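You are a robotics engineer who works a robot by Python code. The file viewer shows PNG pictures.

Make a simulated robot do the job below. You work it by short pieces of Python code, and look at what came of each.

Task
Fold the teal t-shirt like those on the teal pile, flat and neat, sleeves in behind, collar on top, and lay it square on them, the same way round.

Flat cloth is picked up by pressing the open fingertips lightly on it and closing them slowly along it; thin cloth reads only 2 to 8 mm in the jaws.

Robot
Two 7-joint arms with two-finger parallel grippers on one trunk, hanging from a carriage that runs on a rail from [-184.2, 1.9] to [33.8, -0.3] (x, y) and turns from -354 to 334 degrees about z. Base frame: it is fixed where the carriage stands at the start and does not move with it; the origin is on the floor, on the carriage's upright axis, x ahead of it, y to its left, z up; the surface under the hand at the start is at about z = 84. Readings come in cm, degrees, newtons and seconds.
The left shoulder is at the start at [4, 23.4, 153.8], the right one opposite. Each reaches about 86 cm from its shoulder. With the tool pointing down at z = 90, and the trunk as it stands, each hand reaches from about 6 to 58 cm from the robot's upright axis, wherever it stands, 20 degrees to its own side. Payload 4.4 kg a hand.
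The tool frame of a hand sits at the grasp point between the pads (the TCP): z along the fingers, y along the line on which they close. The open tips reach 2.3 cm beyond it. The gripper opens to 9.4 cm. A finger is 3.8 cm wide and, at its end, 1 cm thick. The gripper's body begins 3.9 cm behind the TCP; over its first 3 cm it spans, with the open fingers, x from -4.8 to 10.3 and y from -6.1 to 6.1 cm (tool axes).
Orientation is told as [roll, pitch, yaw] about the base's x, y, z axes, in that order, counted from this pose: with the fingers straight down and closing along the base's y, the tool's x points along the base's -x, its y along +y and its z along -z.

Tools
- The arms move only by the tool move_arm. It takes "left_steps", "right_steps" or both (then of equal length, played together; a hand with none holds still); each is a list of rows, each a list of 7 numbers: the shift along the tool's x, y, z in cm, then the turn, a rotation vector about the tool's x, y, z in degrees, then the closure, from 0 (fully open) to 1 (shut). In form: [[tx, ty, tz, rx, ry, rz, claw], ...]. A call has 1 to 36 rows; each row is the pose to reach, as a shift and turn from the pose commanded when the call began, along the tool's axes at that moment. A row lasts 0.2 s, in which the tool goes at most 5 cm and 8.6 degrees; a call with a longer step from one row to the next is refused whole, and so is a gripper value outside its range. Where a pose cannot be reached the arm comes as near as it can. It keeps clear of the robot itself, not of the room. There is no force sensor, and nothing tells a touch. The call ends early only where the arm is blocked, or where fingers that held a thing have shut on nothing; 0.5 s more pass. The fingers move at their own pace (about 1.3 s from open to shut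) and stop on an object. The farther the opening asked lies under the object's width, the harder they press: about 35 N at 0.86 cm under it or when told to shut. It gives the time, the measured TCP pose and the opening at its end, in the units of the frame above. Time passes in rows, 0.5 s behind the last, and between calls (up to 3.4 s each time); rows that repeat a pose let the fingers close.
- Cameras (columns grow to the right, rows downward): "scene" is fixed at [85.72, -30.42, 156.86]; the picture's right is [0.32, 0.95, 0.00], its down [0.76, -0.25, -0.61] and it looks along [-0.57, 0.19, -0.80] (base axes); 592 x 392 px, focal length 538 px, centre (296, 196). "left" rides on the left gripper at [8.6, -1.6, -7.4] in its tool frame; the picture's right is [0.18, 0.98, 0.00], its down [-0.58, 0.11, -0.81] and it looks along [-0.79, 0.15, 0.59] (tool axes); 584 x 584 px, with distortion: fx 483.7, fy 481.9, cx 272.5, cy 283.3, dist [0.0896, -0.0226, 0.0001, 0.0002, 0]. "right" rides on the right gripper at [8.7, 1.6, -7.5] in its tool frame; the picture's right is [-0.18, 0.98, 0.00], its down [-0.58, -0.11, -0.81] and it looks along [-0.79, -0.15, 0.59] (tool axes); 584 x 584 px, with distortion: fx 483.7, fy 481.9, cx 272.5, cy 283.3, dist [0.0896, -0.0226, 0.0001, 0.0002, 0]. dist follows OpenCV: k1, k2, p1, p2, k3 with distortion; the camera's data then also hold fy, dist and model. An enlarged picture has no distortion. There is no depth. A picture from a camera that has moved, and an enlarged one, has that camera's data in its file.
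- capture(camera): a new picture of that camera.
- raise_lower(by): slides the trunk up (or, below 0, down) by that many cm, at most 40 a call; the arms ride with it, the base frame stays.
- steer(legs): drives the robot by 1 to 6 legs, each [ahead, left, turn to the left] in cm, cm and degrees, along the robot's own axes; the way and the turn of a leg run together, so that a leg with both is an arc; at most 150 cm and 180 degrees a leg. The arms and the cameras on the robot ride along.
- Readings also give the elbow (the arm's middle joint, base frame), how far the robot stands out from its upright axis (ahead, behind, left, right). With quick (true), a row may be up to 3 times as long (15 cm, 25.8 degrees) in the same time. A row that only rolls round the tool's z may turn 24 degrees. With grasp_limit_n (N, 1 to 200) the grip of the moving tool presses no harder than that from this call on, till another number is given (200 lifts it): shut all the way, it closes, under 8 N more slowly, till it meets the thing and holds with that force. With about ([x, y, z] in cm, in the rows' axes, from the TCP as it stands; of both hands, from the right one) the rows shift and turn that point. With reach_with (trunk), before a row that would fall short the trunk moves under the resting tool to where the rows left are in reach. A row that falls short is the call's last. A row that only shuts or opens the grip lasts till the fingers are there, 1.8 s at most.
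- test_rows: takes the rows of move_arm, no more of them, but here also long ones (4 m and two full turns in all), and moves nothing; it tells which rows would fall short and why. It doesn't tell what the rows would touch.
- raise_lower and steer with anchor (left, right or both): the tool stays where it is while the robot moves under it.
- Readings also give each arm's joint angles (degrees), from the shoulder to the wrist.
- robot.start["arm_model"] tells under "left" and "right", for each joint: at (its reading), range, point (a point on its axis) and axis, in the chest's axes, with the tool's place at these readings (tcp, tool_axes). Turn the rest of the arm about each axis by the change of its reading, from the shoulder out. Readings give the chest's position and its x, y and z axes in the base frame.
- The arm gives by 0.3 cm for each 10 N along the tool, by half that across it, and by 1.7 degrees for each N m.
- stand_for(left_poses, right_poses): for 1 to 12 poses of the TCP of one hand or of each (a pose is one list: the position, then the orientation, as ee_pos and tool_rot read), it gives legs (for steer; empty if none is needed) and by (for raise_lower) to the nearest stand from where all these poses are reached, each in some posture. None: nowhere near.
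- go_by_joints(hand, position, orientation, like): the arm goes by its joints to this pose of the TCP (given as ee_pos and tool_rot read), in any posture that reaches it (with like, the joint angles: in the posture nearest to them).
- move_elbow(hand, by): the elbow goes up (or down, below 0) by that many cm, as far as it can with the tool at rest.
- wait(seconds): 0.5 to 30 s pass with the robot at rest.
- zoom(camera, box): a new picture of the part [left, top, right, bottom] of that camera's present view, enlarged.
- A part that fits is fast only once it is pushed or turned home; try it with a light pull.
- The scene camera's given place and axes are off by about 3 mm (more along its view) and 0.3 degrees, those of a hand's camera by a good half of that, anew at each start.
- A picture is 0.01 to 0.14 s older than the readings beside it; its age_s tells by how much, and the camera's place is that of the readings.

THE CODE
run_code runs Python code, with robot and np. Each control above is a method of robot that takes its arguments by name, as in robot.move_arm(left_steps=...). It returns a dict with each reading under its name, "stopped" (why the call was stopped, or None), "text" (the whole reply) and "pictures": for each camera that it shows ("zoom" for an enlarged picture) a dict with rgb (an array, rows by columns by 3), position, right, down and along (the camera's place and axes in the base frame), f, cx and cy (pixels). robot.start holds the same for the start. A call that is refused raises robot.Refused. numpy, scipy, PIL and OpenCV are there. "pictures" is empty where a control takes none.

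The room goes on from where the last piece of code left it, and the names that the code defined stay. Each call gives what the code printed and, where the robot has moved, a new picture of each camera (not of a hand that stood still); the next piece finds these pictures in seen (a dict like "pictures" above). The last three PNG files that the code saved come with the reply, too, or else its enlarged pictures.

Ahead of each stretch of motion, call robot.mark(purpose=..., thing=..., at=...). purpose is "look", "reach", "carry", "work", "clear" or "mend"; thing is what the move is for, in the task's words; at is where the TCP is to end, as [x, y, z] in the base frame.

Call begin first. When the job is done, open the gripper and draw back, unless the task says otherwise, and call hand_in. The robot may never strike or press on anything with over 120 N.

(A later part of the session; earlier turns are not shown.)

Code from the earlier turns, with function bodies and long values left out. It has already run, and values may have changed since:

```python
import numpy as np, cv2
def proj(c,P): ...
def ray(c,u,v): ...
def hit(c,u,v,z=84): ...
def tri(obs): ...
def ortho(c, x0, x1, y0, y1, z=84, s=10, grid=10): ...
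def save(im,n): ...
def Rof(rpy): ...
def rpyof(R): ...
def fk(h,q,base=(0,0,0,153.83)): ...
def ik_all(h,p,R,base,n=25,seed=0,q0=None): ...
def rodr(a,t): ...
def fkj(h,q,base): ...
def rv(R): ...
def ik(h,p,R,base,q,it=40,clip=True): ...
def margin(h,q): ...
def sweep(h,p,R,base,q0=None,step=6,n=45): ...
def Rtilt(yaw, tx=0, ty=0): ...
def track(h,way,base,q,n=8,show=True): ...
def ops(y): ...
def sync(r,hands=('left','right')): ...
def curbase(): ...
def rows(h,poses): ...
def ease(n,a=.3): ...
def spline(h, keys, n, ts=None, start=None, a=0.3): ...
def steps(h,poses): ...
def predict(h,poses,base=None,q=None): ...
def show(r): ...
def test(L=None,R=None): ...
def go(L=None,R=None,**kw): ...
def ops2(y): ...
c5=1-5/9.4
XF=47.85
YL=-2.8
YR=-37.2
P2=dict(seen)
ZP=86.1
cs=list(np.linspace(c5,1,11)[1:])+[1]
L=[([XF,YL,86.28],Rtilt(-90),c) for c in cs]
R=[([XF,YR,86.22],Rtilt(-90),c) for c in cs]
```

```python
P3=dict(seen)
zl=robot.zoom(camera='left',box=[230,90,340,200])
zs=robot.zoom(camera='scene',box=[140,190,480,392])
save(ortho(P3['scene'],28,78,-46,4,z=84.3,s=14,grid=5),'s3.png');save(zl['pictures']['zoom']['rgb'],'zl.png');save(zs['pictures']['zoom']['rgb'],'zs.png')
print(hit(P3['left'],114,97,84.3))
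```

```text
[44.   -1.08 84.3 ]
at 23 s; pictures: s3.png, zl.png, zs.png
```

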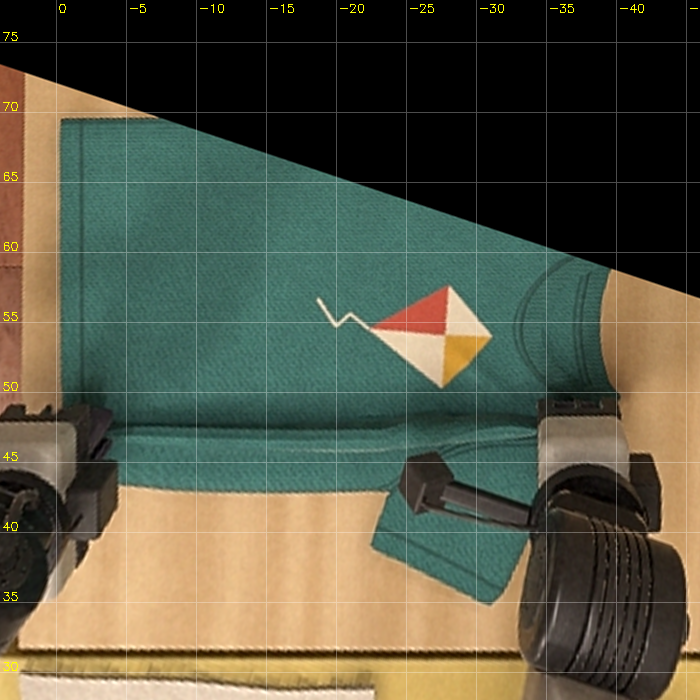

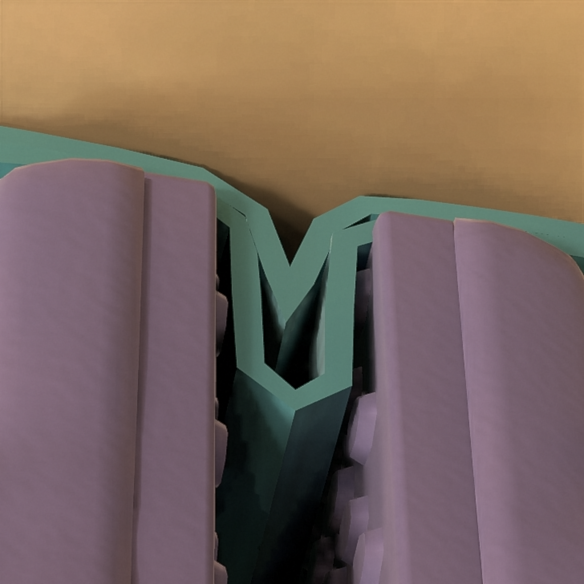

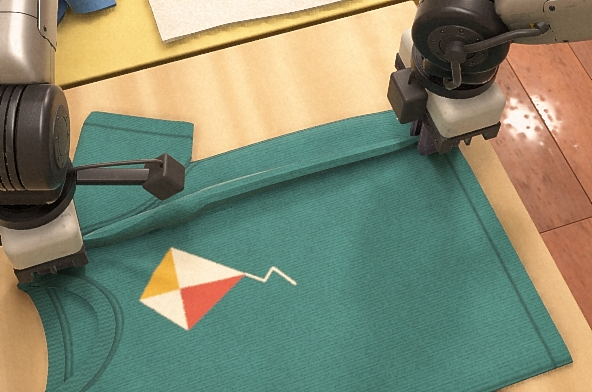

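```python
ZT=84.2  # tip height when resting on the cloth
def tip(x,y,h,R,c=1): return (np.array([x,y,ZT+h])-2.3*R[:,2],R,c)
def pair(keys,n,ts=None,dy=0.0,a=.3):
    L=spline('left',[tip(x,YL+dy,h,Rtilt(-90,t),c) for x,h,t,c in keys],n,ts=ts,a=a)
    R=spline('right',[tip(x,YR-dy,h,Rtilt(-90,t),c) for x,h,t,c in keys],n,ts=ts,a=a)
    print(steps('left',L),steps('right',R));predict('left',L);predict('right',R)
    return L,R
L,R=pair([(XF+1.5,3.5,-2,1),(XF+6,9.5,-10,1),(XF+11,14.7,-20,1)],15,ts=[.22,.62,1],dy=.12)
robot.mark(purpose='work',thing='teal t-shirt, fold near side and sleeve under',at=[58,YL,101])
r=go(L,R)
```

```text
(np.float64(1.75), np.float64(2.46)) (np.float64(1.74), np.float64(2.46))
left q [  39.   30. -108.  114.   14.  -89.   41.] elbow [ 71.  22. 127.] min y 19.6 err 0.02 margin 26
right q [ -2.   7. -11.  98.  13. -76.  72.] elbow [ 21. -27. 117.] min y -27.4 err 0.02 margin 30
stopped None; t 26.5; left_ee_pos [58.08, -2.74, 101.08]; left_tool_rot [19.8, -0.1, -90.1]; left_gripper_width 0.34; left_joint angles [39.7, 30.1, -108.6, 113.8, 14.6, -88.3, 41.5]; left_elbow [71.0, 22.1, 127.1]; right_ee_pos [58.1, -37.32, 101.1]; right_tool_rot [19.8, -0.2, -90.1]; right_gripper_width 0.4; right_joint angles [-1.8, 7.6, -11.6, 98.3, 12.7, -76.0, 72.9]; right_elbow [21.4, -27.5, 116.6]; robot x, y, heading [29.86, -0.32, -29.4]; chest position [29.88, -0.33, 153.87]; stands out [47.0, 9.0, 47.0, 34.0];
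at 27 s; pictures: scene, right, left
```

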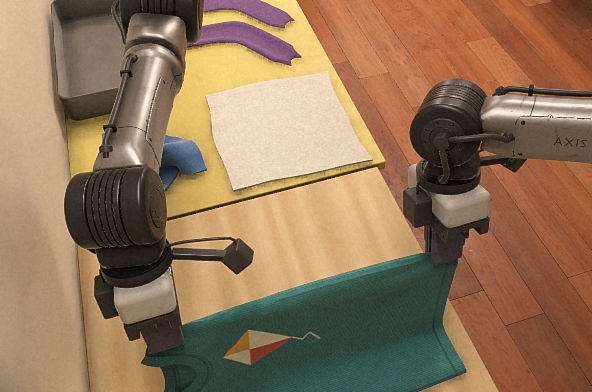

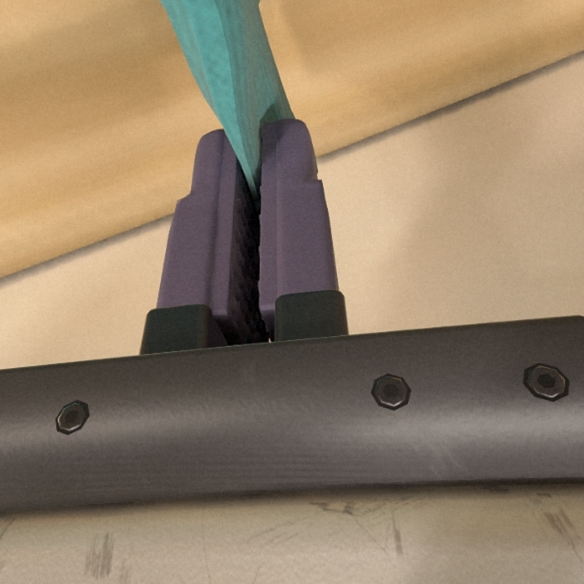

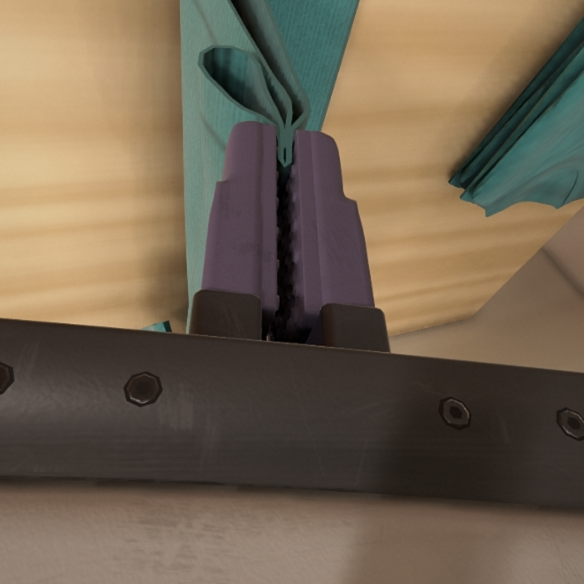

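```python
P4=dict(seen);c=P4['left']
def aty(c,u,v,y):
    d=ray(c,u,v);p=np.asarray(c['position']);return p+d*(y-p[1])/d[1]
print(c['position'])
for px in [(143,329),(168,322),(185,200),(182,10),(200,55)]:
    print(px,[aty(c,*px,y) for y in (-1.1,-10,-23,-27,-31)])
zl=robot.zoom(camera='left',box=[110,250,220,360])
zl2=robot.zoom(camera='left',box=[150,0,370,220])
zs=robot.zoom(camera='scene',box=[120,200,480,392])
```

```text
[ 54.06   5.92 107.43]
(143, 329) [array([ 54.65,  -1.1 , 103.36]), array([ 55.39, -10.  ,  98.2 ]), array([ 56.49, -23.  ,  90.66]), array([ 56.82, -27.  ,  88.34]), array([ 57.16, -31.  ,  86.02])]
(168, 322) [array([ 55.06,  -1.1 , 103.32]), array([ 56.32, -10.  ,  98.11]), array([ 58.16, -23.  ,  90.51]), array([ 58.73, -27.  ,  88.17]), array([ 59.3 , -31.  ,  85.83])]
(185, 200) [array([ 56.  ,  -1.1 , 100.64]), array([ 58.46, -10.  ,  92.02]), array([ 62.05, -23.  ,  79.44]), array([ 63.15, -27.  ,  75.57]), array([ 64.26, -31.  ,  71.69])]
(182, 10) [array([57.73, -1.1 , 93.47]), array([ 62.37, -10.  ,  75.77]), array([ 69.16, -23.  ,  49.92]), array([ 71.25, -27.  ,  41.97]), array([ 73.34, -31.  ,  34.02])]
(200, 55) [array([57.65, -1.1 , 95.63]), array([ 62.21, -10.  ,  80.68]), array([ 68.86, -23.  ,  58.83]), array([ 70.91, -27.  ,  52.11]), array([ 72.95, -31.  ,  45.39])]
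at 28 s; pictures: 045_zoom.png, 046_zoom.png, 047_zoom.png
```

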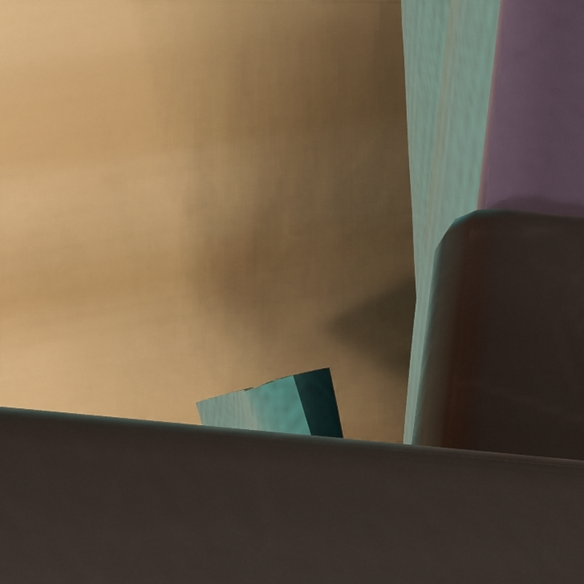

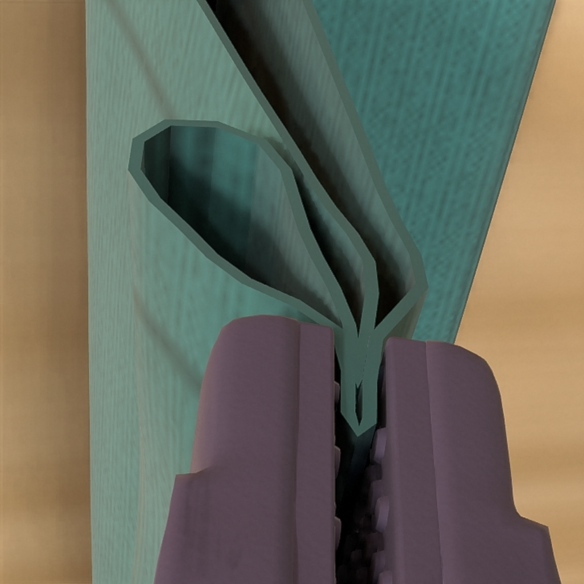

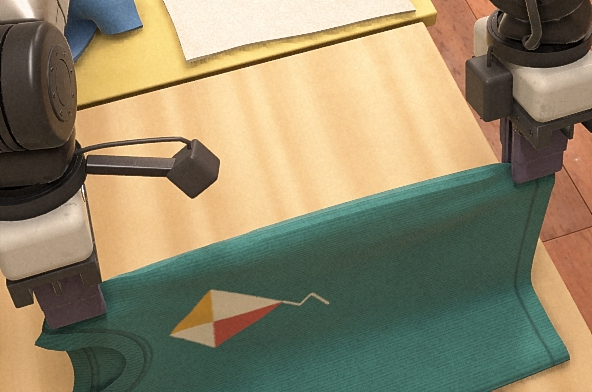

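```python
L,R=pair([(56,13,-24,1),(52,10,-28,1),(47.5,5.5,-31,1),(44.8,2.2,-32,1),(43.6,1.0,-32,1)],20,ts=[.15,.37,.66,.88,1],dy=.12,a=.2)
robot.mark(purpose='work',thing='teal t-shirt, fold near side and sleeve under',at=[42.4,YL,87.2])
r=go(L,R)
```

```text
(np.float64(1.48), np.float64(1.4)) (np.float64(1.48), np.float64(1.4))
left q [  19.    8. -118.   79.   -5.  -90.   56.] elbow [ 55.  15. 118.] min y 15.2 err 0.02 margin 19
right q [-20.  17. -10.  84.  34. -33.  55.] elbow [  9. -27. 119.] min y -27.4 err 0.02 margin 31
stopped None; t 32.0; left_ee_pos [42.4, -2.73, 87.18]; left_tool_rot [32.1, 0.1, -90.1]; left_gripper_width 0.34; left_joint angles [18.4, 8.1, -117.8, 79.3, -5.4, -90.3, 55.7]; left_elbow [55.2, 15.3, 117.8]; right_ee_pos [42.38, -37.35, 87.2]; right_tool_rot [32.0, -0.3, -90.0]; right_gripper_width 0.4; right_joint angles [-20.2, 16.9, -10.0, 84.4, 33.2, -32.8, 55.9]; right_elbow [8.5, -27.11, 119.0]; robot x, y, heading [29.85, -0.32, -29.4]; chest position [29.87, -0.33, 153.85]; stands out [32.0, 13.0, 34.0, 40.0];
at 32 s; pictures: scene, right, left
```

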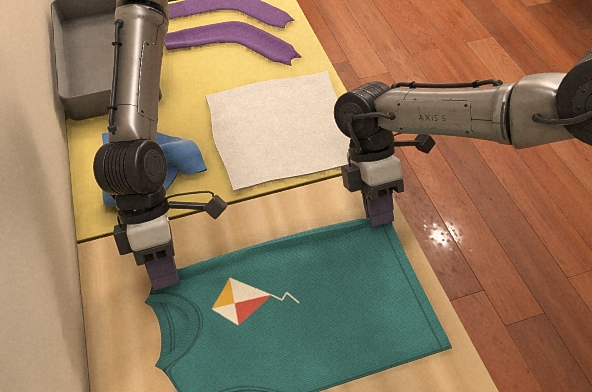

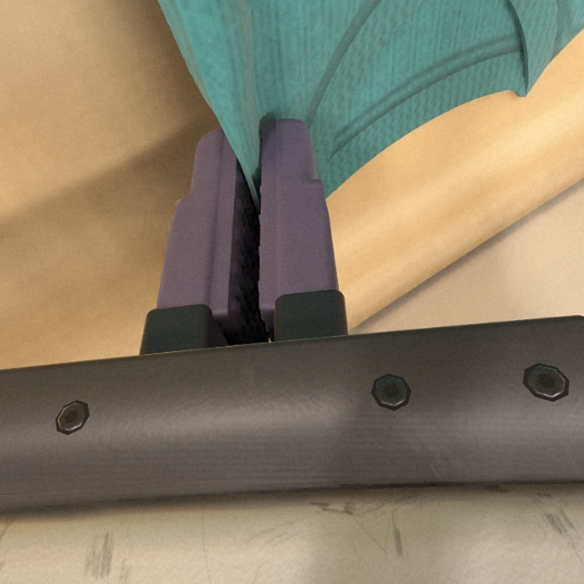

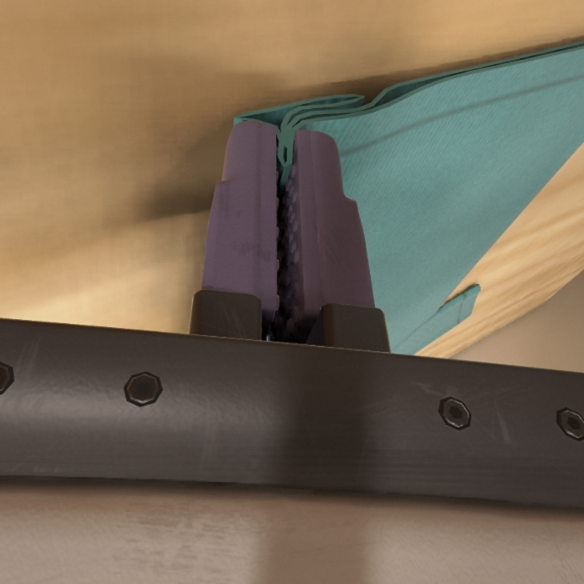

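```python
P5=dict(seen)
zl=robot.zoom(camera='left',box=[210,40,410,240])
zs=robot.zoom(camera='scene',box=[120,190,480,392])
save(ortho(P5['scene'],28,78,-46,4,z=84.5,s=14,grid=5),'s3.png');save(zl['pictures']['zoom']['rgb'],'zl.png');save(zs['pictures']['zoom']['rgb'],'zs.png')
for px in [(234,118),(364,98),(286,166),(400,85),(583,42)]: print(aty(P5['left'],*px,-1.1))
```

```text
[42.71 -1.1  84.29]
[46.49 -1.1  84.64]
[42.99 -1.1  86.16]
[47.94 -1.1  84.47]
[56.42 -1.1  84.57]
at 32 s; pictures: s3.png, zl.png, zs.png
```

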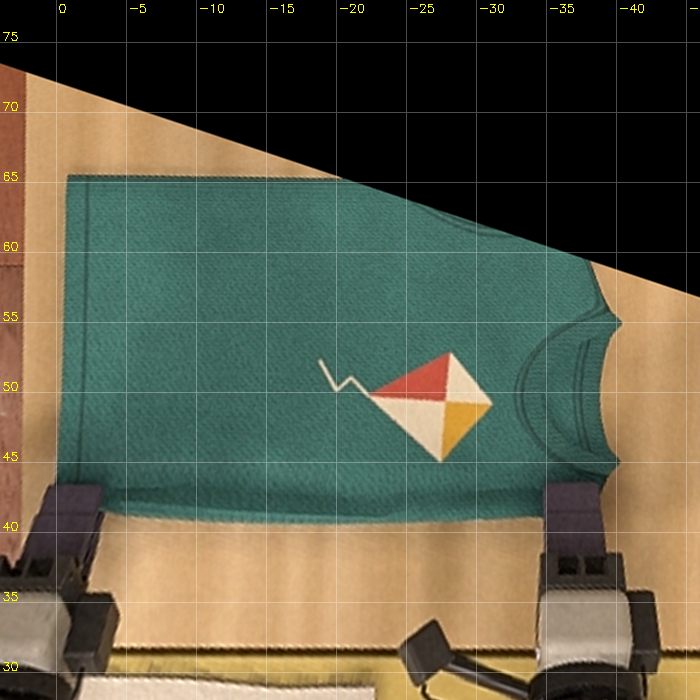

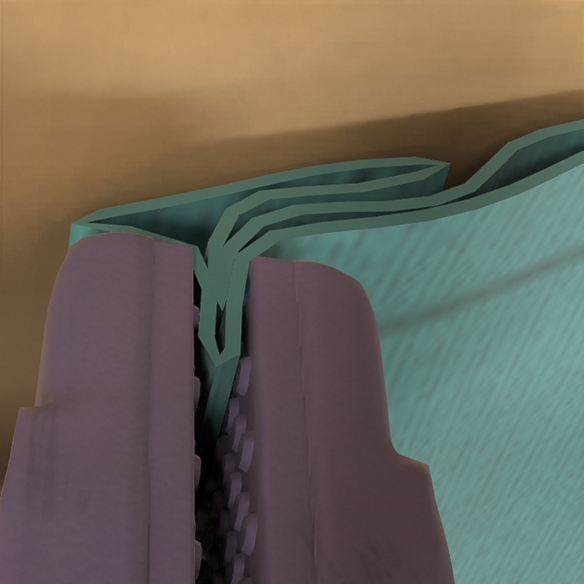

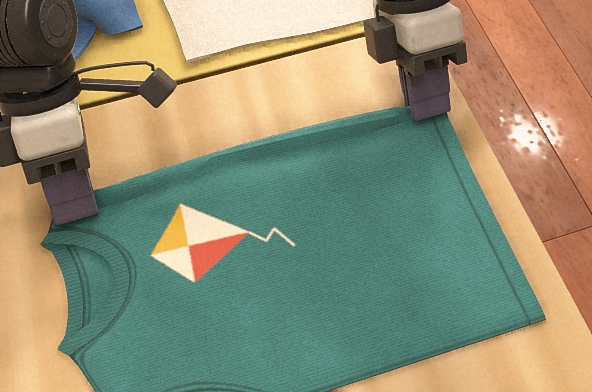

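```python
c2=1-2.2/9.4
def both(keys): 
    return [tip(x,YL+.12,h,Rtilt(-90,t),c) for x,h,t,c in keys],[tip(x,YR-.12,h,Rtilt(-90,t),c) for x,h,t,c in keys]
L,R=both([(43.55,1.1,-32,c2),(43.45,1.3,-32,c2),(43.3,1.5,-32,c2),(42.9,2.0,-32,c2),(42.2,3.0,-31,c2),(41.7,4.4,-29,c2)])
XF2=58.5
L+=spline('left',[tip(44,YL,7,Rtilt(-90,-20),.65),tip(54,YL,7,Rtilt(-90,-5),c5),tip(XF2,YL-.3,2.2,Rtilt(-90),c5)],12,ts=[.2,.66,1],start=L[-1],a=.2)
R+=spline('right',[tip(44,YR,7,Rtilt(-90,-20),.65),tip(54,YR,7,Rtilt(-90,-5),c5),tip(XF2,YR,2.2,Rtilt(-90),c5)],12,ts=[.2,.66,1],start=R[-1],a=.2)
print(steps('left',L),steps('right',R));predict('left',L);predict('right',R)
robot.mark(purpose='clear',thing='teal t-shirt, near side fold',at=[40.6,YL,90.6])
r=go(L[:6],R[:6])
robot.mark(purpose='reach',thing='teal t-shirt, far side fold line',at=[XF2,YL,86.3])
r=go(L[6:],R[6:])
```

```text
(np.float64(2.69), np.float64(4.48)) (np.float64(2.69), np.float64(4.48))
left q [  36.   26. -107.   87.   33.  -57.   27.] elbow [ 69.  21. 125.] min y 15.3 err 0.01 margin 20
right q [ 10.   3. -16.  64.   6. -73.  74.] elbow [ 30. -28. 118.] min y -28.4 err 0.01 margin 26
stopped None; t 33.7; left_ee_pos [40.56, -2.71, 90.58]; left_tool_rot [29.0, 0.1, -90.1]; left_gripper_width 2.24; left_joint angles [19.2, 9.6, -117.6, 88.3, -3.7, -95.0, 54.9]; left_elbow [56.1, 15.9, 118.0]; right_ee_pos [40.61, -37.38, 90.61]; right_tool_rot [28.9, -0.2, -89.9]; right_gripper_width 2.2; right_joint angles [-24.6, 17.6, -6.9, 94.3, 28.8, -41.3, 60.2]; right_elbow [6.0, -26.4, 120.0]; robot x, y, heading [29.86, -0.32, -29.4]; chest position [29.87, -0.32, 153.82]; stands out [31.0, 15.0, 34.0, 41.0]; 
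stopped None; t 36.6; left_ee_pos [58.5, -3.18, 88.68]; left_tool_rot [0.0, 0.0, -90.1]; left_gripper_width 5.03; left_joint angles [35.3, 26.2, -106.5, 87.1, 32.6, -56.9, 26.5]; left_elbow [68.6, 20.7, 124.8]; right_ee_pos [58.58, -37.22, 88.74]; right_tool_rot [0.1, -0.1, -89.9]; right_gripper_width 5.01; right_joint angles [10.1, 2.8, -15.0, 63.7, 5.4, -72.7, 73.4]; right_elbow [29.7, -28.3, 117.5]; robot x, y, heading [29.85, -0.32, -29.4]; chest position [29.88, -0.33, 153.86]; stands out [49.0, 9.0, 45.0, 31.0];
at 37 s; pictures: scene, right, left
```

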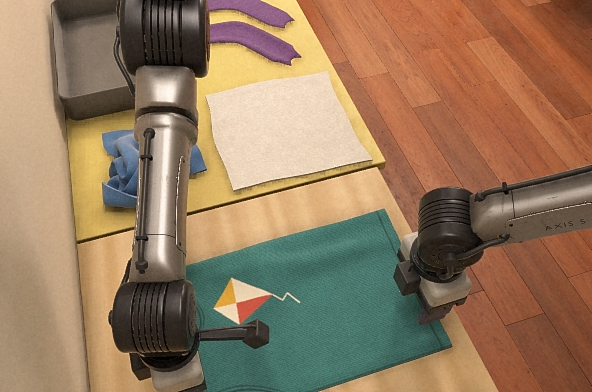

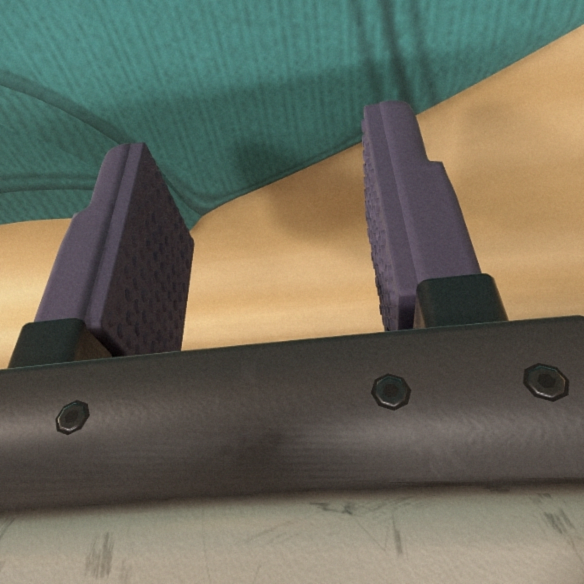

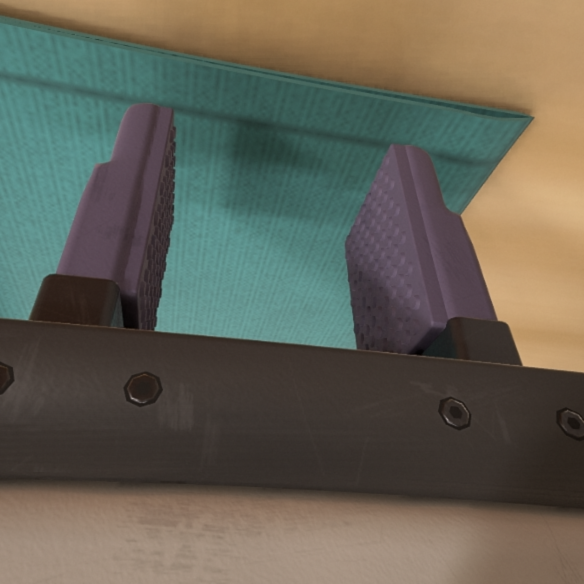

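```python
P6=dict(seen)
zs=robot.zoom(camera='scene',box=[150,190,480,392])['pictures']['zoom']
save(ortho(zs,34,72,-46,4,z=84.5,s=16,grid=5),'s3.png');save(zs['rgb'],'zs.png')
for z in (84.3,):
    print('L',[hit(P6['left'],*p,z) for p in [(0,17),(270,66),(533,117),(462,214)]])
    print('R',[hit(P6['right'],*p,z) for p in [(0,225),(200,215),(300,171),(360,143),(583,22)]])
```

```text
L [array([51.83, -1.23, 84.3 ]), array([58.08, -1.14, 84.3 ]), array([65.41, -1.38, 84.3 ]), array([65.4 , -5.17, 84.3 ])]
R [array([ 48.64, -39.21,  84.3 ]), array([ 55.54, -39.94,  84.3 ]), array([ 59.19, -38.64,  84.3 ]), array([ 61.06, -37.94,  84.3 ]), array([ 66.16, -35.6 ,  84.3 ])]
at 37 s; pictures: s3.png, zs.png
```

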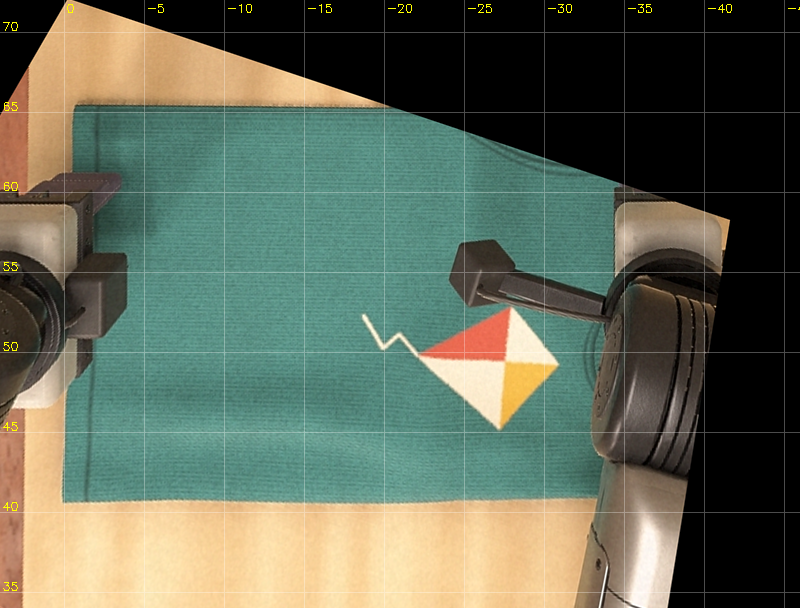

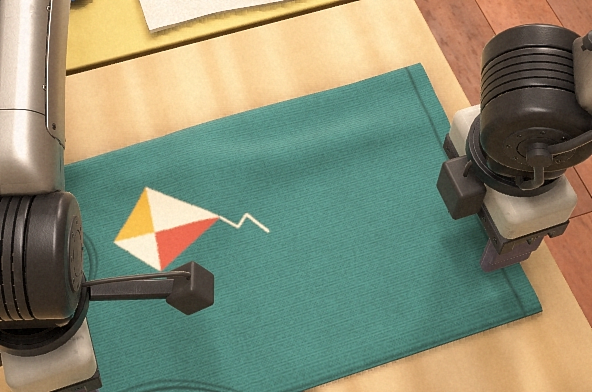

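```python
XF2=57.9;YL=-2.95;YR=-37.2
L=[([XF2+.3,YL,87.8],Rtilt(-90),c5)]+[([XF2,YL,z],Rtilt(-90),c5) for z in (87.0,86.55,86.28)]
R=[([XF2+.3,YR,87.8],Rtilt(-90),c5)]+[([XF2,YR,z],Rtilt(-90),c5) for z in (87.0,86.5,86.22)]
ws=[4.6,4.2,3.8,3.4,3.0,2.6,2.2,1.8,1.4,1.0,0.5,0,0,0]
prev=5.0
for w in ws:
    x=XF2-(5-max(prev,.6))/2;prev=w
    L.append(([x,YL,86.28],Rtilt(-90),1-w/9.4));R.append(([x-.1,YR,86.22],Rtilt(-90),1-w/9.4))
print(L[-1][0]);predict('right',R)
robot.mark(purpose='work',thing='teal t-shirt, pinch far side fold line',at=[55.7,YL,86.3])
r=go(L,R)
P7=dict(seen)
zl=robot.zoom(camera='left',box=[230,90,340,200])
```

```text
[55.699999999999996, -2.95, 86.28]
right q [  8.   4. -15.  62.   6. -69.  72.] elbow [ 28. -28. 117.] min y -28.4 err 0.02 margin 25
stopped None; t 40.7; left_ee_pos [55.96, -3.14, 86.57]; left_tool_rot [0.4, 0.0, -89.9]; left_gripper_width 0.55; left_joint angles [32.5, 23.4, -107.6, 83.7, 29.4, -55.8, 29.4]; left_elbow [66.7, 19.8, 123.3]; right_ee_pos [56.0, -37.33, 86.53]; right_tool_rot [0.1, 0.0, -90.2]; right_gripper_width 0.4; right_joint angles [7.6, 3.8, -14.3, 62.6, 5.9, -69.1, 72.5]; right_elbow [28.0, -28.1, 117.2]; robot x, y, heading [29.86, -0.32, -29.4]; chest position [29.94, -0.34, 153.85]; stands out [46.0, 9.0, 44.0, 31.0];
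at 41 s; pictures: scene, right, left, 057_zoom.png
```

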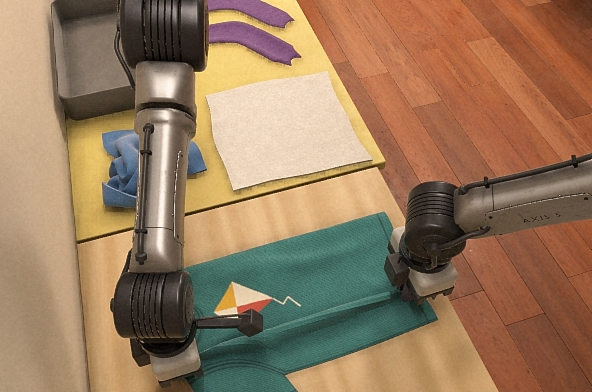

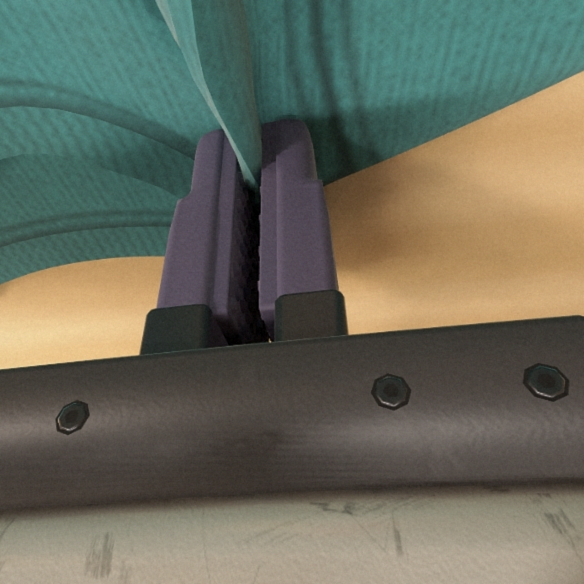

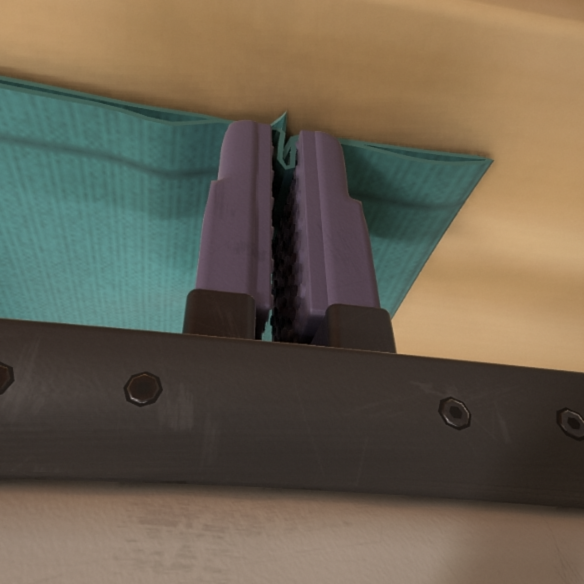

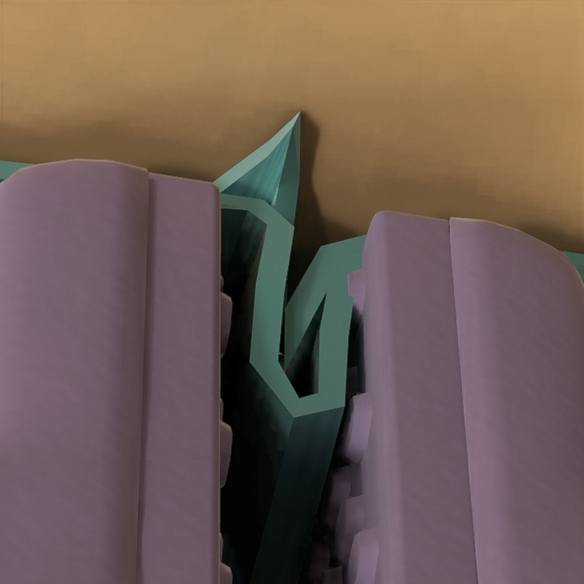

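```python
def pair2(keys,n,ts=None,dy=.12,a=.3):
    L=spline('left',[tip(x,YL+dy,hl,Rtilt(-90,t),c) for x,hl,hr,t,c in keys],n,ts=ts,a=a)
    R=spline('right',[tip(x,YR-dy,hr,Rtilt(-90,t),c) for x,hl,hr,t,c in keys],n,ts=ts,a=a)
    print(steps('left',L),steps('right',R));predict('left',L);predict('right',R)
    return L,R
L,R=pair2([(53.6,3.3,3.4,1,1),(48,9.2,9.6,4,1),(42.4,14.4,15.1,8,1)],16,ts=[.2,.6,1])
print(robot.test_rows(left_steps=rows('left',L),right_steps=rows('right',R))['text'])
robot.mark(purpose='work',thing='teal t-shirt, fold far side and sleeve under',at=[42.7,YL,101])
r=go(L,R)
```

```text
(np.float64(1.82), np.float64(0.85)) (np.float64(1.87), np.float64(0.85))
left q [  31.   25. -107.  116.   28.  -78.   43.] elbow [ 66.  21. 123.] min y 19.9 err 0.02 margin 28
right q [ -12.   14.  -10.  110.    9. -103.   74.] elbow [ 14. -28. 118.] min y -28.0 err 0.01 margin 12
every row is in reach
stopped None; t 44.5; left_ee_pos [42.69, -2.89, 100.93]; left_tool_rot [-8.1, 0.0, -89.9]; left_gripper_width 0.49; left_joint angles [31.2, 24.9, -107.6, 116.3, 28.6, -78.4, 43.4]; left_elbow [66.4, 21.0, 123.2]; right_ee_pos [42.74, -37.32, 101.58]; right_tool_rot [-8.0, -0.2, -90.0]; right_gripper_width 0.39; right_joint angles [-12.0, 14.3, -10.0, 110.2, 9.4, -103.1, 74.5]; right_elbow [13.6, -28.1, 117.6]; robot x, y, heading [29.85, -0.32, -29.4]; chest position [29.87, -0.33, 153.84]; stands out [36.0, 9.0, 44.0, 39.0];
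at 45 s; pictures: scene, right, left
```

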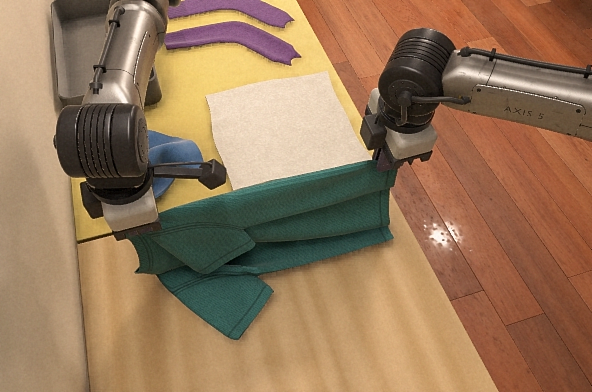

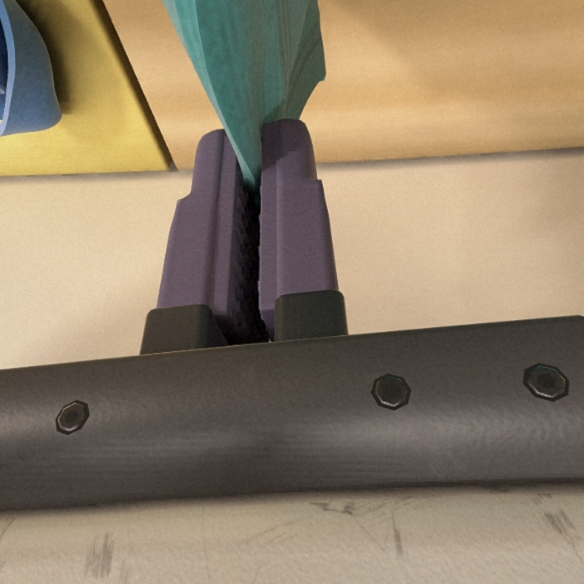

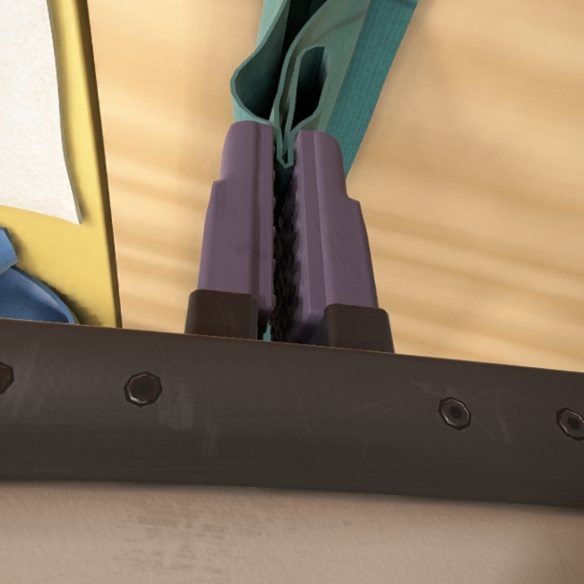

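```python
P8=dict(seen)
zs=robot.zoom(camera='scene',box=[110,150,410,350])['pictures']['zoom']
zl=robot.zoom(camera='left',box=[200,0,420,220])['pictures']['zoom']
save(ortho(zs,30,60,-46,4,z=84.4,s=16,grid=5),'s3.png');save(zs['rgb'],'zs.png');save(zl['rgb'],'zl.png')
def atx(c,u,v,x):
    d=ray(c,u,v);p=np.asarray(c['position']);return p+d*(x-p[0])/d[0]
for px in [(207,274),(257,245)]: print([atx(P8['scene'],*px,x) for x in (42,43,44,45)])
```

```text
[array([ 42.  , -30.54,  82.13]), array([ 43.  , -30.54,  83.84]), array([ 44.  , -30.53,  85.55]), array([ 45.  , -30.53,  87.26])]
[array([ 42.  , -22.12,  86.42]), array([ 43.  , -22.31,  88.03]), array([ 44.  , -22.5 ,  89.64]), array([ 45.  , -22.69,  91.25])]
at 45 s; pictures: s3.png, zs.png, zl.png
```

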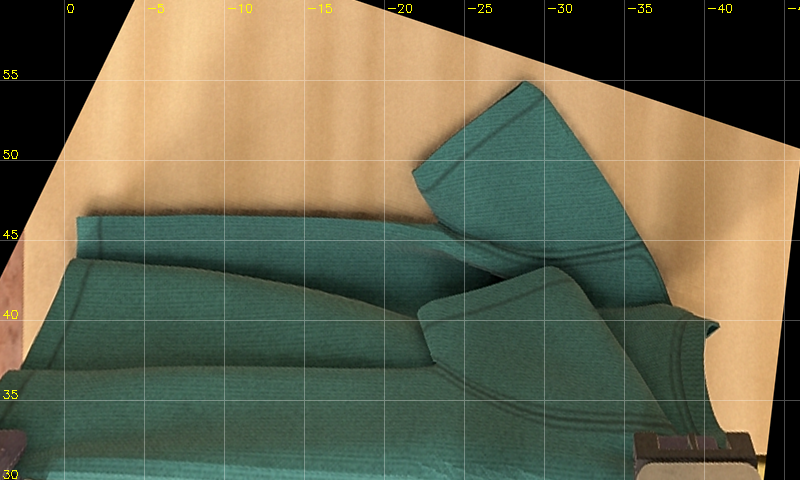

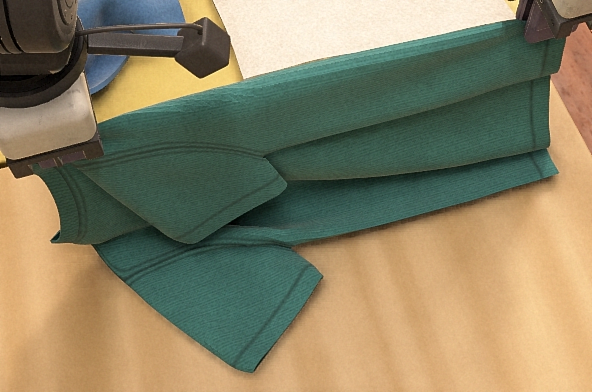

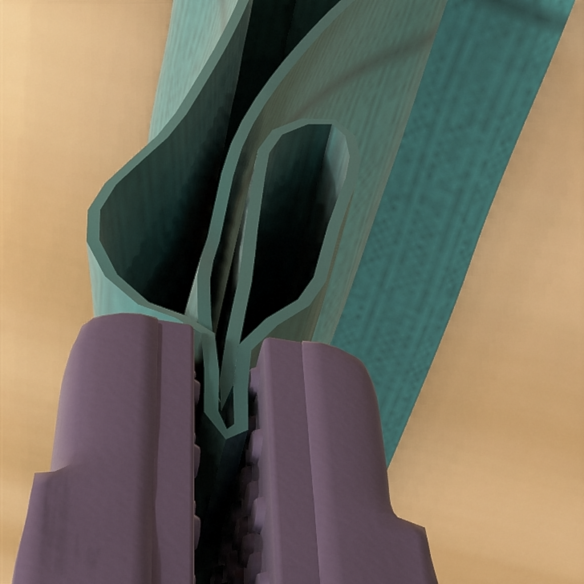

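```python
L,R=pair2([(40.9,14.1,14.8,12,1),(41.5,12.7,13.2,15,1),(44.2,10.1,10.4,19,1),(47.2,7.3,7.4,23,1)],12,ts=[.18,.36,.68,1],a=.2)
robot.mark(purpose='work',thing='teal t-shirt, fold far side and sleeve under',at=[56.4,YL,87.4])
r=go(L,R)
P9=dict(seen)
zs=robot.zoom(camera='scene',box=[120,190,420,390])['pictures']['zoom']
```

```text
(np.float64(1.38), np.float64(2.13)) (np.float64(1.43), np.float64(2.13))
left q [  34.   28. -106.   98.   52.  -55.   20.] elbow [ 68.  22. 125.] min y 21.0 err 0.01 margin 28
right q [   3.    9.  -17.   80.    4. -103.   76.] elbow [ 24. -29. 117.] min y -29.2 err 0.01 margin 9
stopped None; t 47.6; left_ee_pos [48.11, -2.88, 93.6]; left_tool_rot [-23.0, 0.0, -90.0]; left_gripper_width 0.48; left_joint angles [33.1, 28.0, -104.7, 97.7, 52.0, -55.4, 19.3]; left_elbow [67.9, 22.2, 124.5]; right_ee_pos [48.11, -37.38, 93.74]; right_tool_rot [-22.8, 0.0, -90.0]; right_gripper_width 0.39; right_joint angles [2.9, 8.7, -17.2, 80.5, 3.8, -102.9, 75.9]; right_elbow [23.8, -29.3, 116.9]; robot x, y, heading [29.85, -0.32, -29.4]; chest position [29.87, -0.33, 153.88]; stands out [45.0, 9.0, 46.0, 35.0];
at 48 s; pictures: scene, right, left, 065_zoom.png
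```

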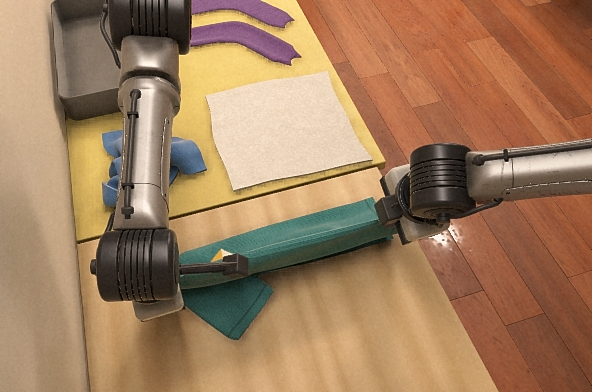

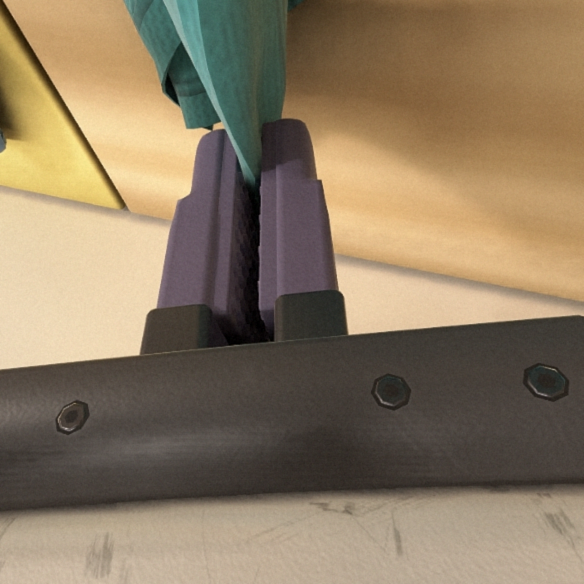

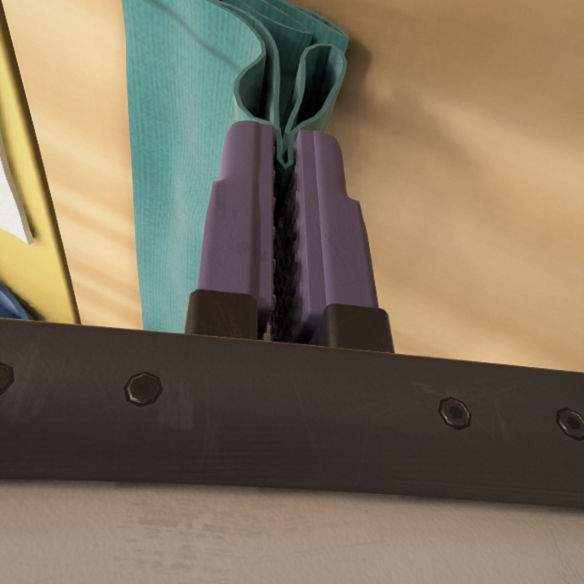

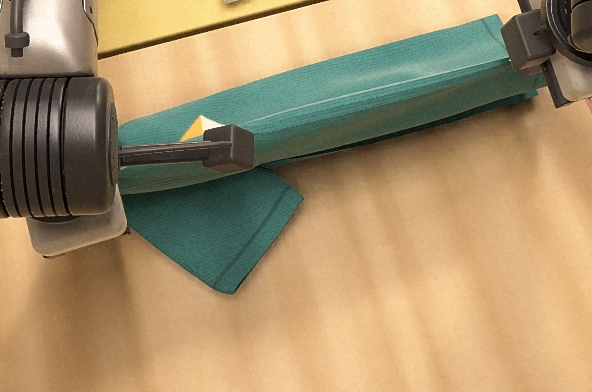

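```python
zl=robot.zoom(camera='left',box=[190,0,370,180])['pictures']['zoom']
print('fold1 edge',[hit(P9['left'],*p,84.7) for p in [(123,0),(133,160),(143,325)]])
print('scene',[hit(P9['scene'],*p,85) for p in [(372,198),(300,215),(230,234)]],[hit(P8['scene'],*p,84.5) for p in [(392,238)]])
for px in [(350,42),(315,40),(330,45),(240,10),(286,166)]: print(px,aty(P9['left'],*px,-1.2))
```

```text
fold1 edge [array([33.87, -6.37, 84.7 ]), array([ 33.82, -15.89,  84.7 ]), array([ 33.9 , -36.32,  84.7 ])]
scene [array([38.33, -1.18, 85.  ]), array([ 37.81, -13.71,  85.  ]), array([ 37.78, -25.46,  85.  ])] [array([46.37, -1.14, 84.5 ])]
(350, 42) [43.72 -1.2  93.71]
(315, 40) [42.69 -1.2  94.11]
(330, 45) [43.15 -1.2  94.17]
(240, 10) [40.39 -1.2  93.58]
(286, 166) [42.55 -1.2  99.81]
at 48 s; pictures: 067_zoom.png
```

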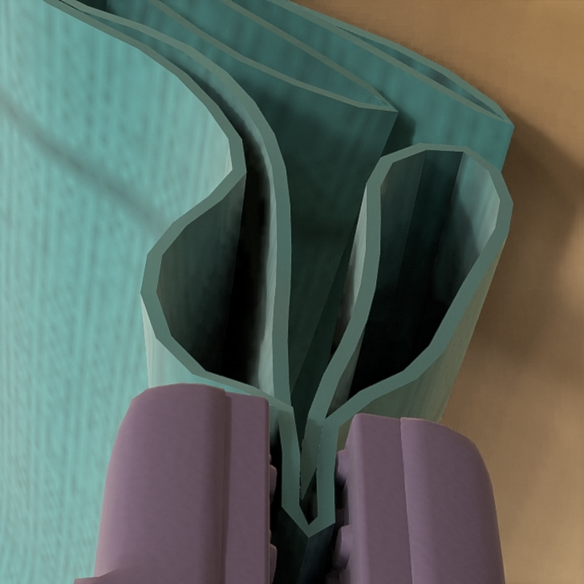

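```python
P9=dict(seen)
print('fold1 edge',[hit(P9['left'],*p,85) for p in [(123,0),(133,160),(143,325)]])
print('scene',[hit(P9['scene'],*p,85) for p in [(372,198),(300,215),(230,234)]])
def side(c,x0,x1,z0,z1,y,s=40):
    xs=x0+(np.arange(int((x1-x0)*s))+.5)/s; zs_=z1-(np.arange(int((z1-z0)*s))+.5)/s
    Z,X=np.meshgrid(zs_,xs,indexing='ij')
    uv=proj(c,np.stack([X,np.full_like(X,y),Z],-1)).astype(np.float32)
    im=cv2.remap(np.ascontiguousarray(c['rgb']),uv[...,0],uv[...,1],cv2.INTER_CUBIC)
    for x in range(int(x0)+1,int(x1),2): cv2.putText(im,str(x),(int((x-x0)*s)-6,im.shape[0]-4),0,.4,(255,255,0),1)
    for z in range(int(z0)+1,int(z1),2): cv2.putText(im,str(z),(2,int((z1-z)*s)+4),0,.4,(255,255,0),1)
    return im
save(side(P9['left'],36,54,82,96,-1.2),'a.png')
save(side(P8['left'],36,52,88,103,-1.2),'b.png')
zs=robot.zoom(camera='scene',box=[310,185,410,255])['pictures']['zoom'];save(zs['rgb'],'c.png')
```

```text
fold1 edge [array([38.66, -3.57, 85.  ]), array([ 38.61, -10.91,  85.  ]), array([ 38.65, -26.63,  85.  ])]
scene [array([38.33, -1.18, 85.  ]), array([ 37.81, -13.71,  85.  ]), array([ 37.78, -25.46,  85.  ])]
at 48 s; pictures: a.png, b.png, c.png
```

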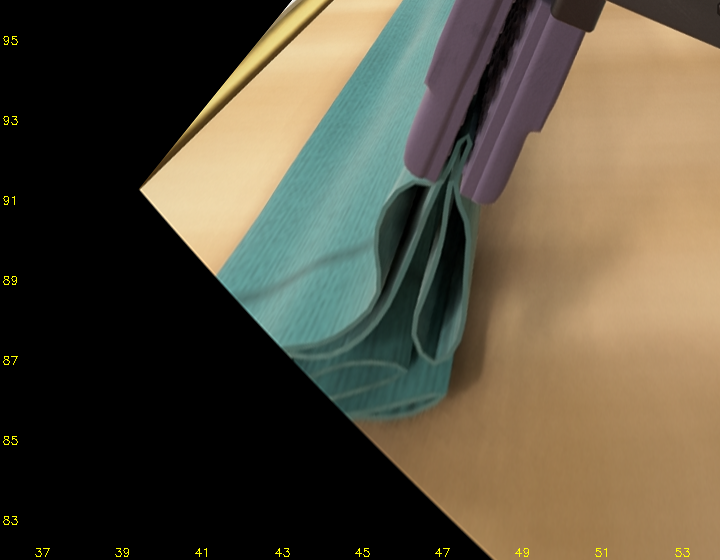

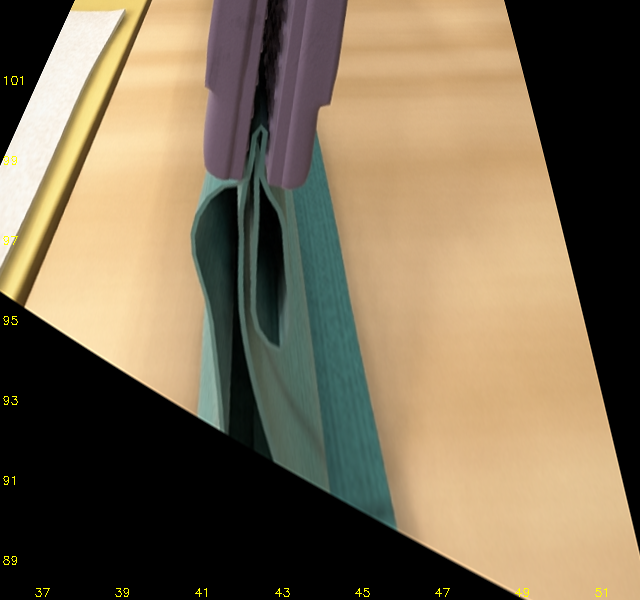

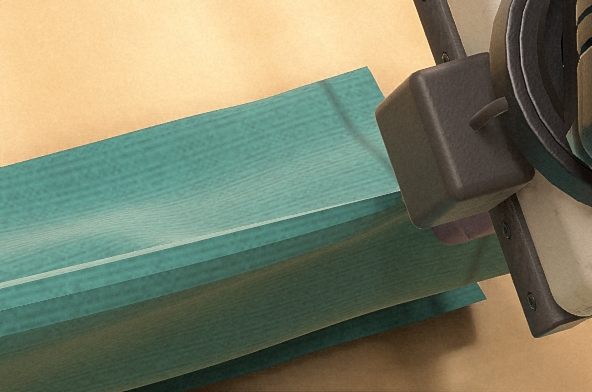

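```python
L,R=pair2([(50.8,4.4,4.4,26,1),(53.5,2.3,2.3,27,1),(55.3,1.2,1.3,27,1)],11,ts=[.43,.78,1],a=.25)
print(robot.test_rows(left_steps=rows('left',L),right_steps=rows('right',R))['text'])
r=go(L,R)
```

```text
(np.float64(1.32), np.float64(0.88)) (np.float64(1.33), np.float64(0.88))
left q [  34.   26. -103.   76.   74.  -48.   -8.] elbow [ 68.  20. 125.] min y 20.3 err 0.02 margin 42
right q [ 23.  -1. -20.  38.   1. -87.  77.] elbow [ 38. -30. 121.] min y -30.0 err 0.02 margin 12
every row is in reach
stopped None; t 50.5; left_ee_pos [56.34, -2.92, 87.47]; left_tool_rot [-26.9, 0.1, -90.0]; left_gripper_width 0.48; left_joint angles [34.6, 25.3, -102.8, 75.8, 73.8, -48.6, -7.7]; left_elbow [68.2, 20.2, 124.5]; right_ee_pos [56.37, -37.38, 87.55]; right_tool_rot [-26.9, -0.3, -90.1]; right_gripper_width 0.39; right_joint angles [23.2, -0.7, -19.4, 38.2, 0.9, -86.8, 77.2]; right_elbow [37.9, -29.9, 120.6]; robot x, y, heading [29.85, -0.32, -29.4]; chest position [29.87, -0.33, 153.87]; stands out [54.0, 9.0, 44.0, 30.0];
at 51 s; pictures: scene, right, left
```

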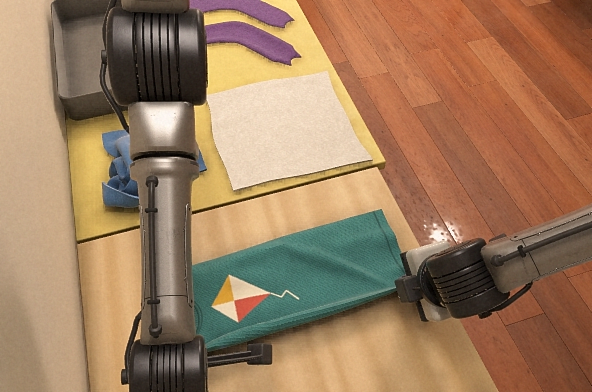

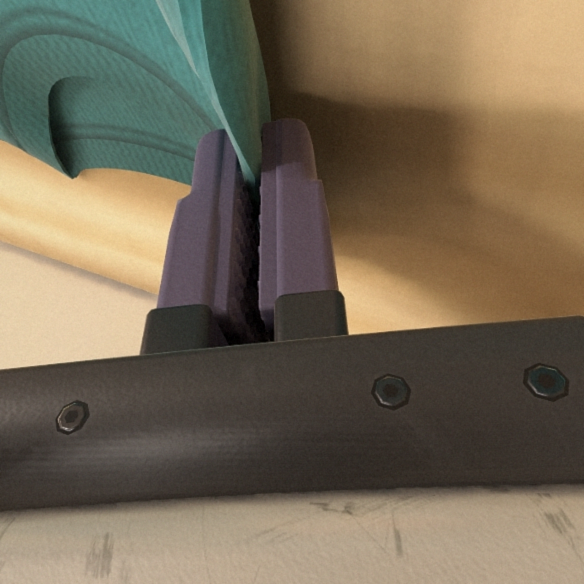

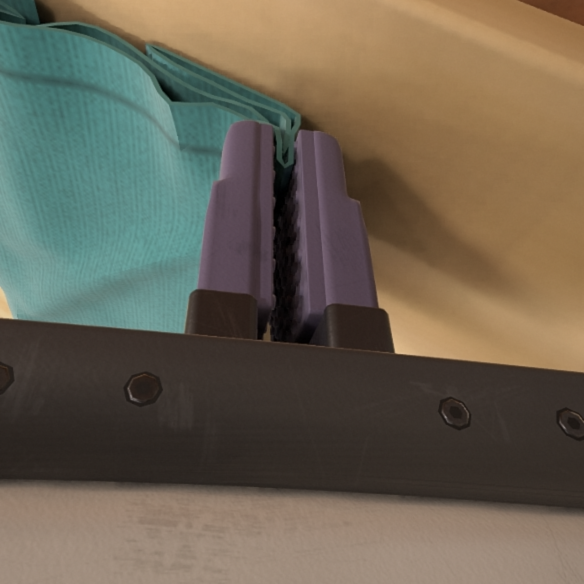

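```python
P10=dict(seen)
zs=robot.zoom(camera='scene',box=[170,190,440,370])['pictures']['zoom']
zl=robot.zoom(camera='left',box=[0,0,330,330])['pictures']['zoom']
save(ortho(zs,34,64,-46,4,z=85,s=16,grid=5),'s3.png');save(zs['rgb'],'zs.png');save(zl['rgb'],'zl.png')
```

```text
at 51 s; pictures: s3.png, zs.png, zl.png
```

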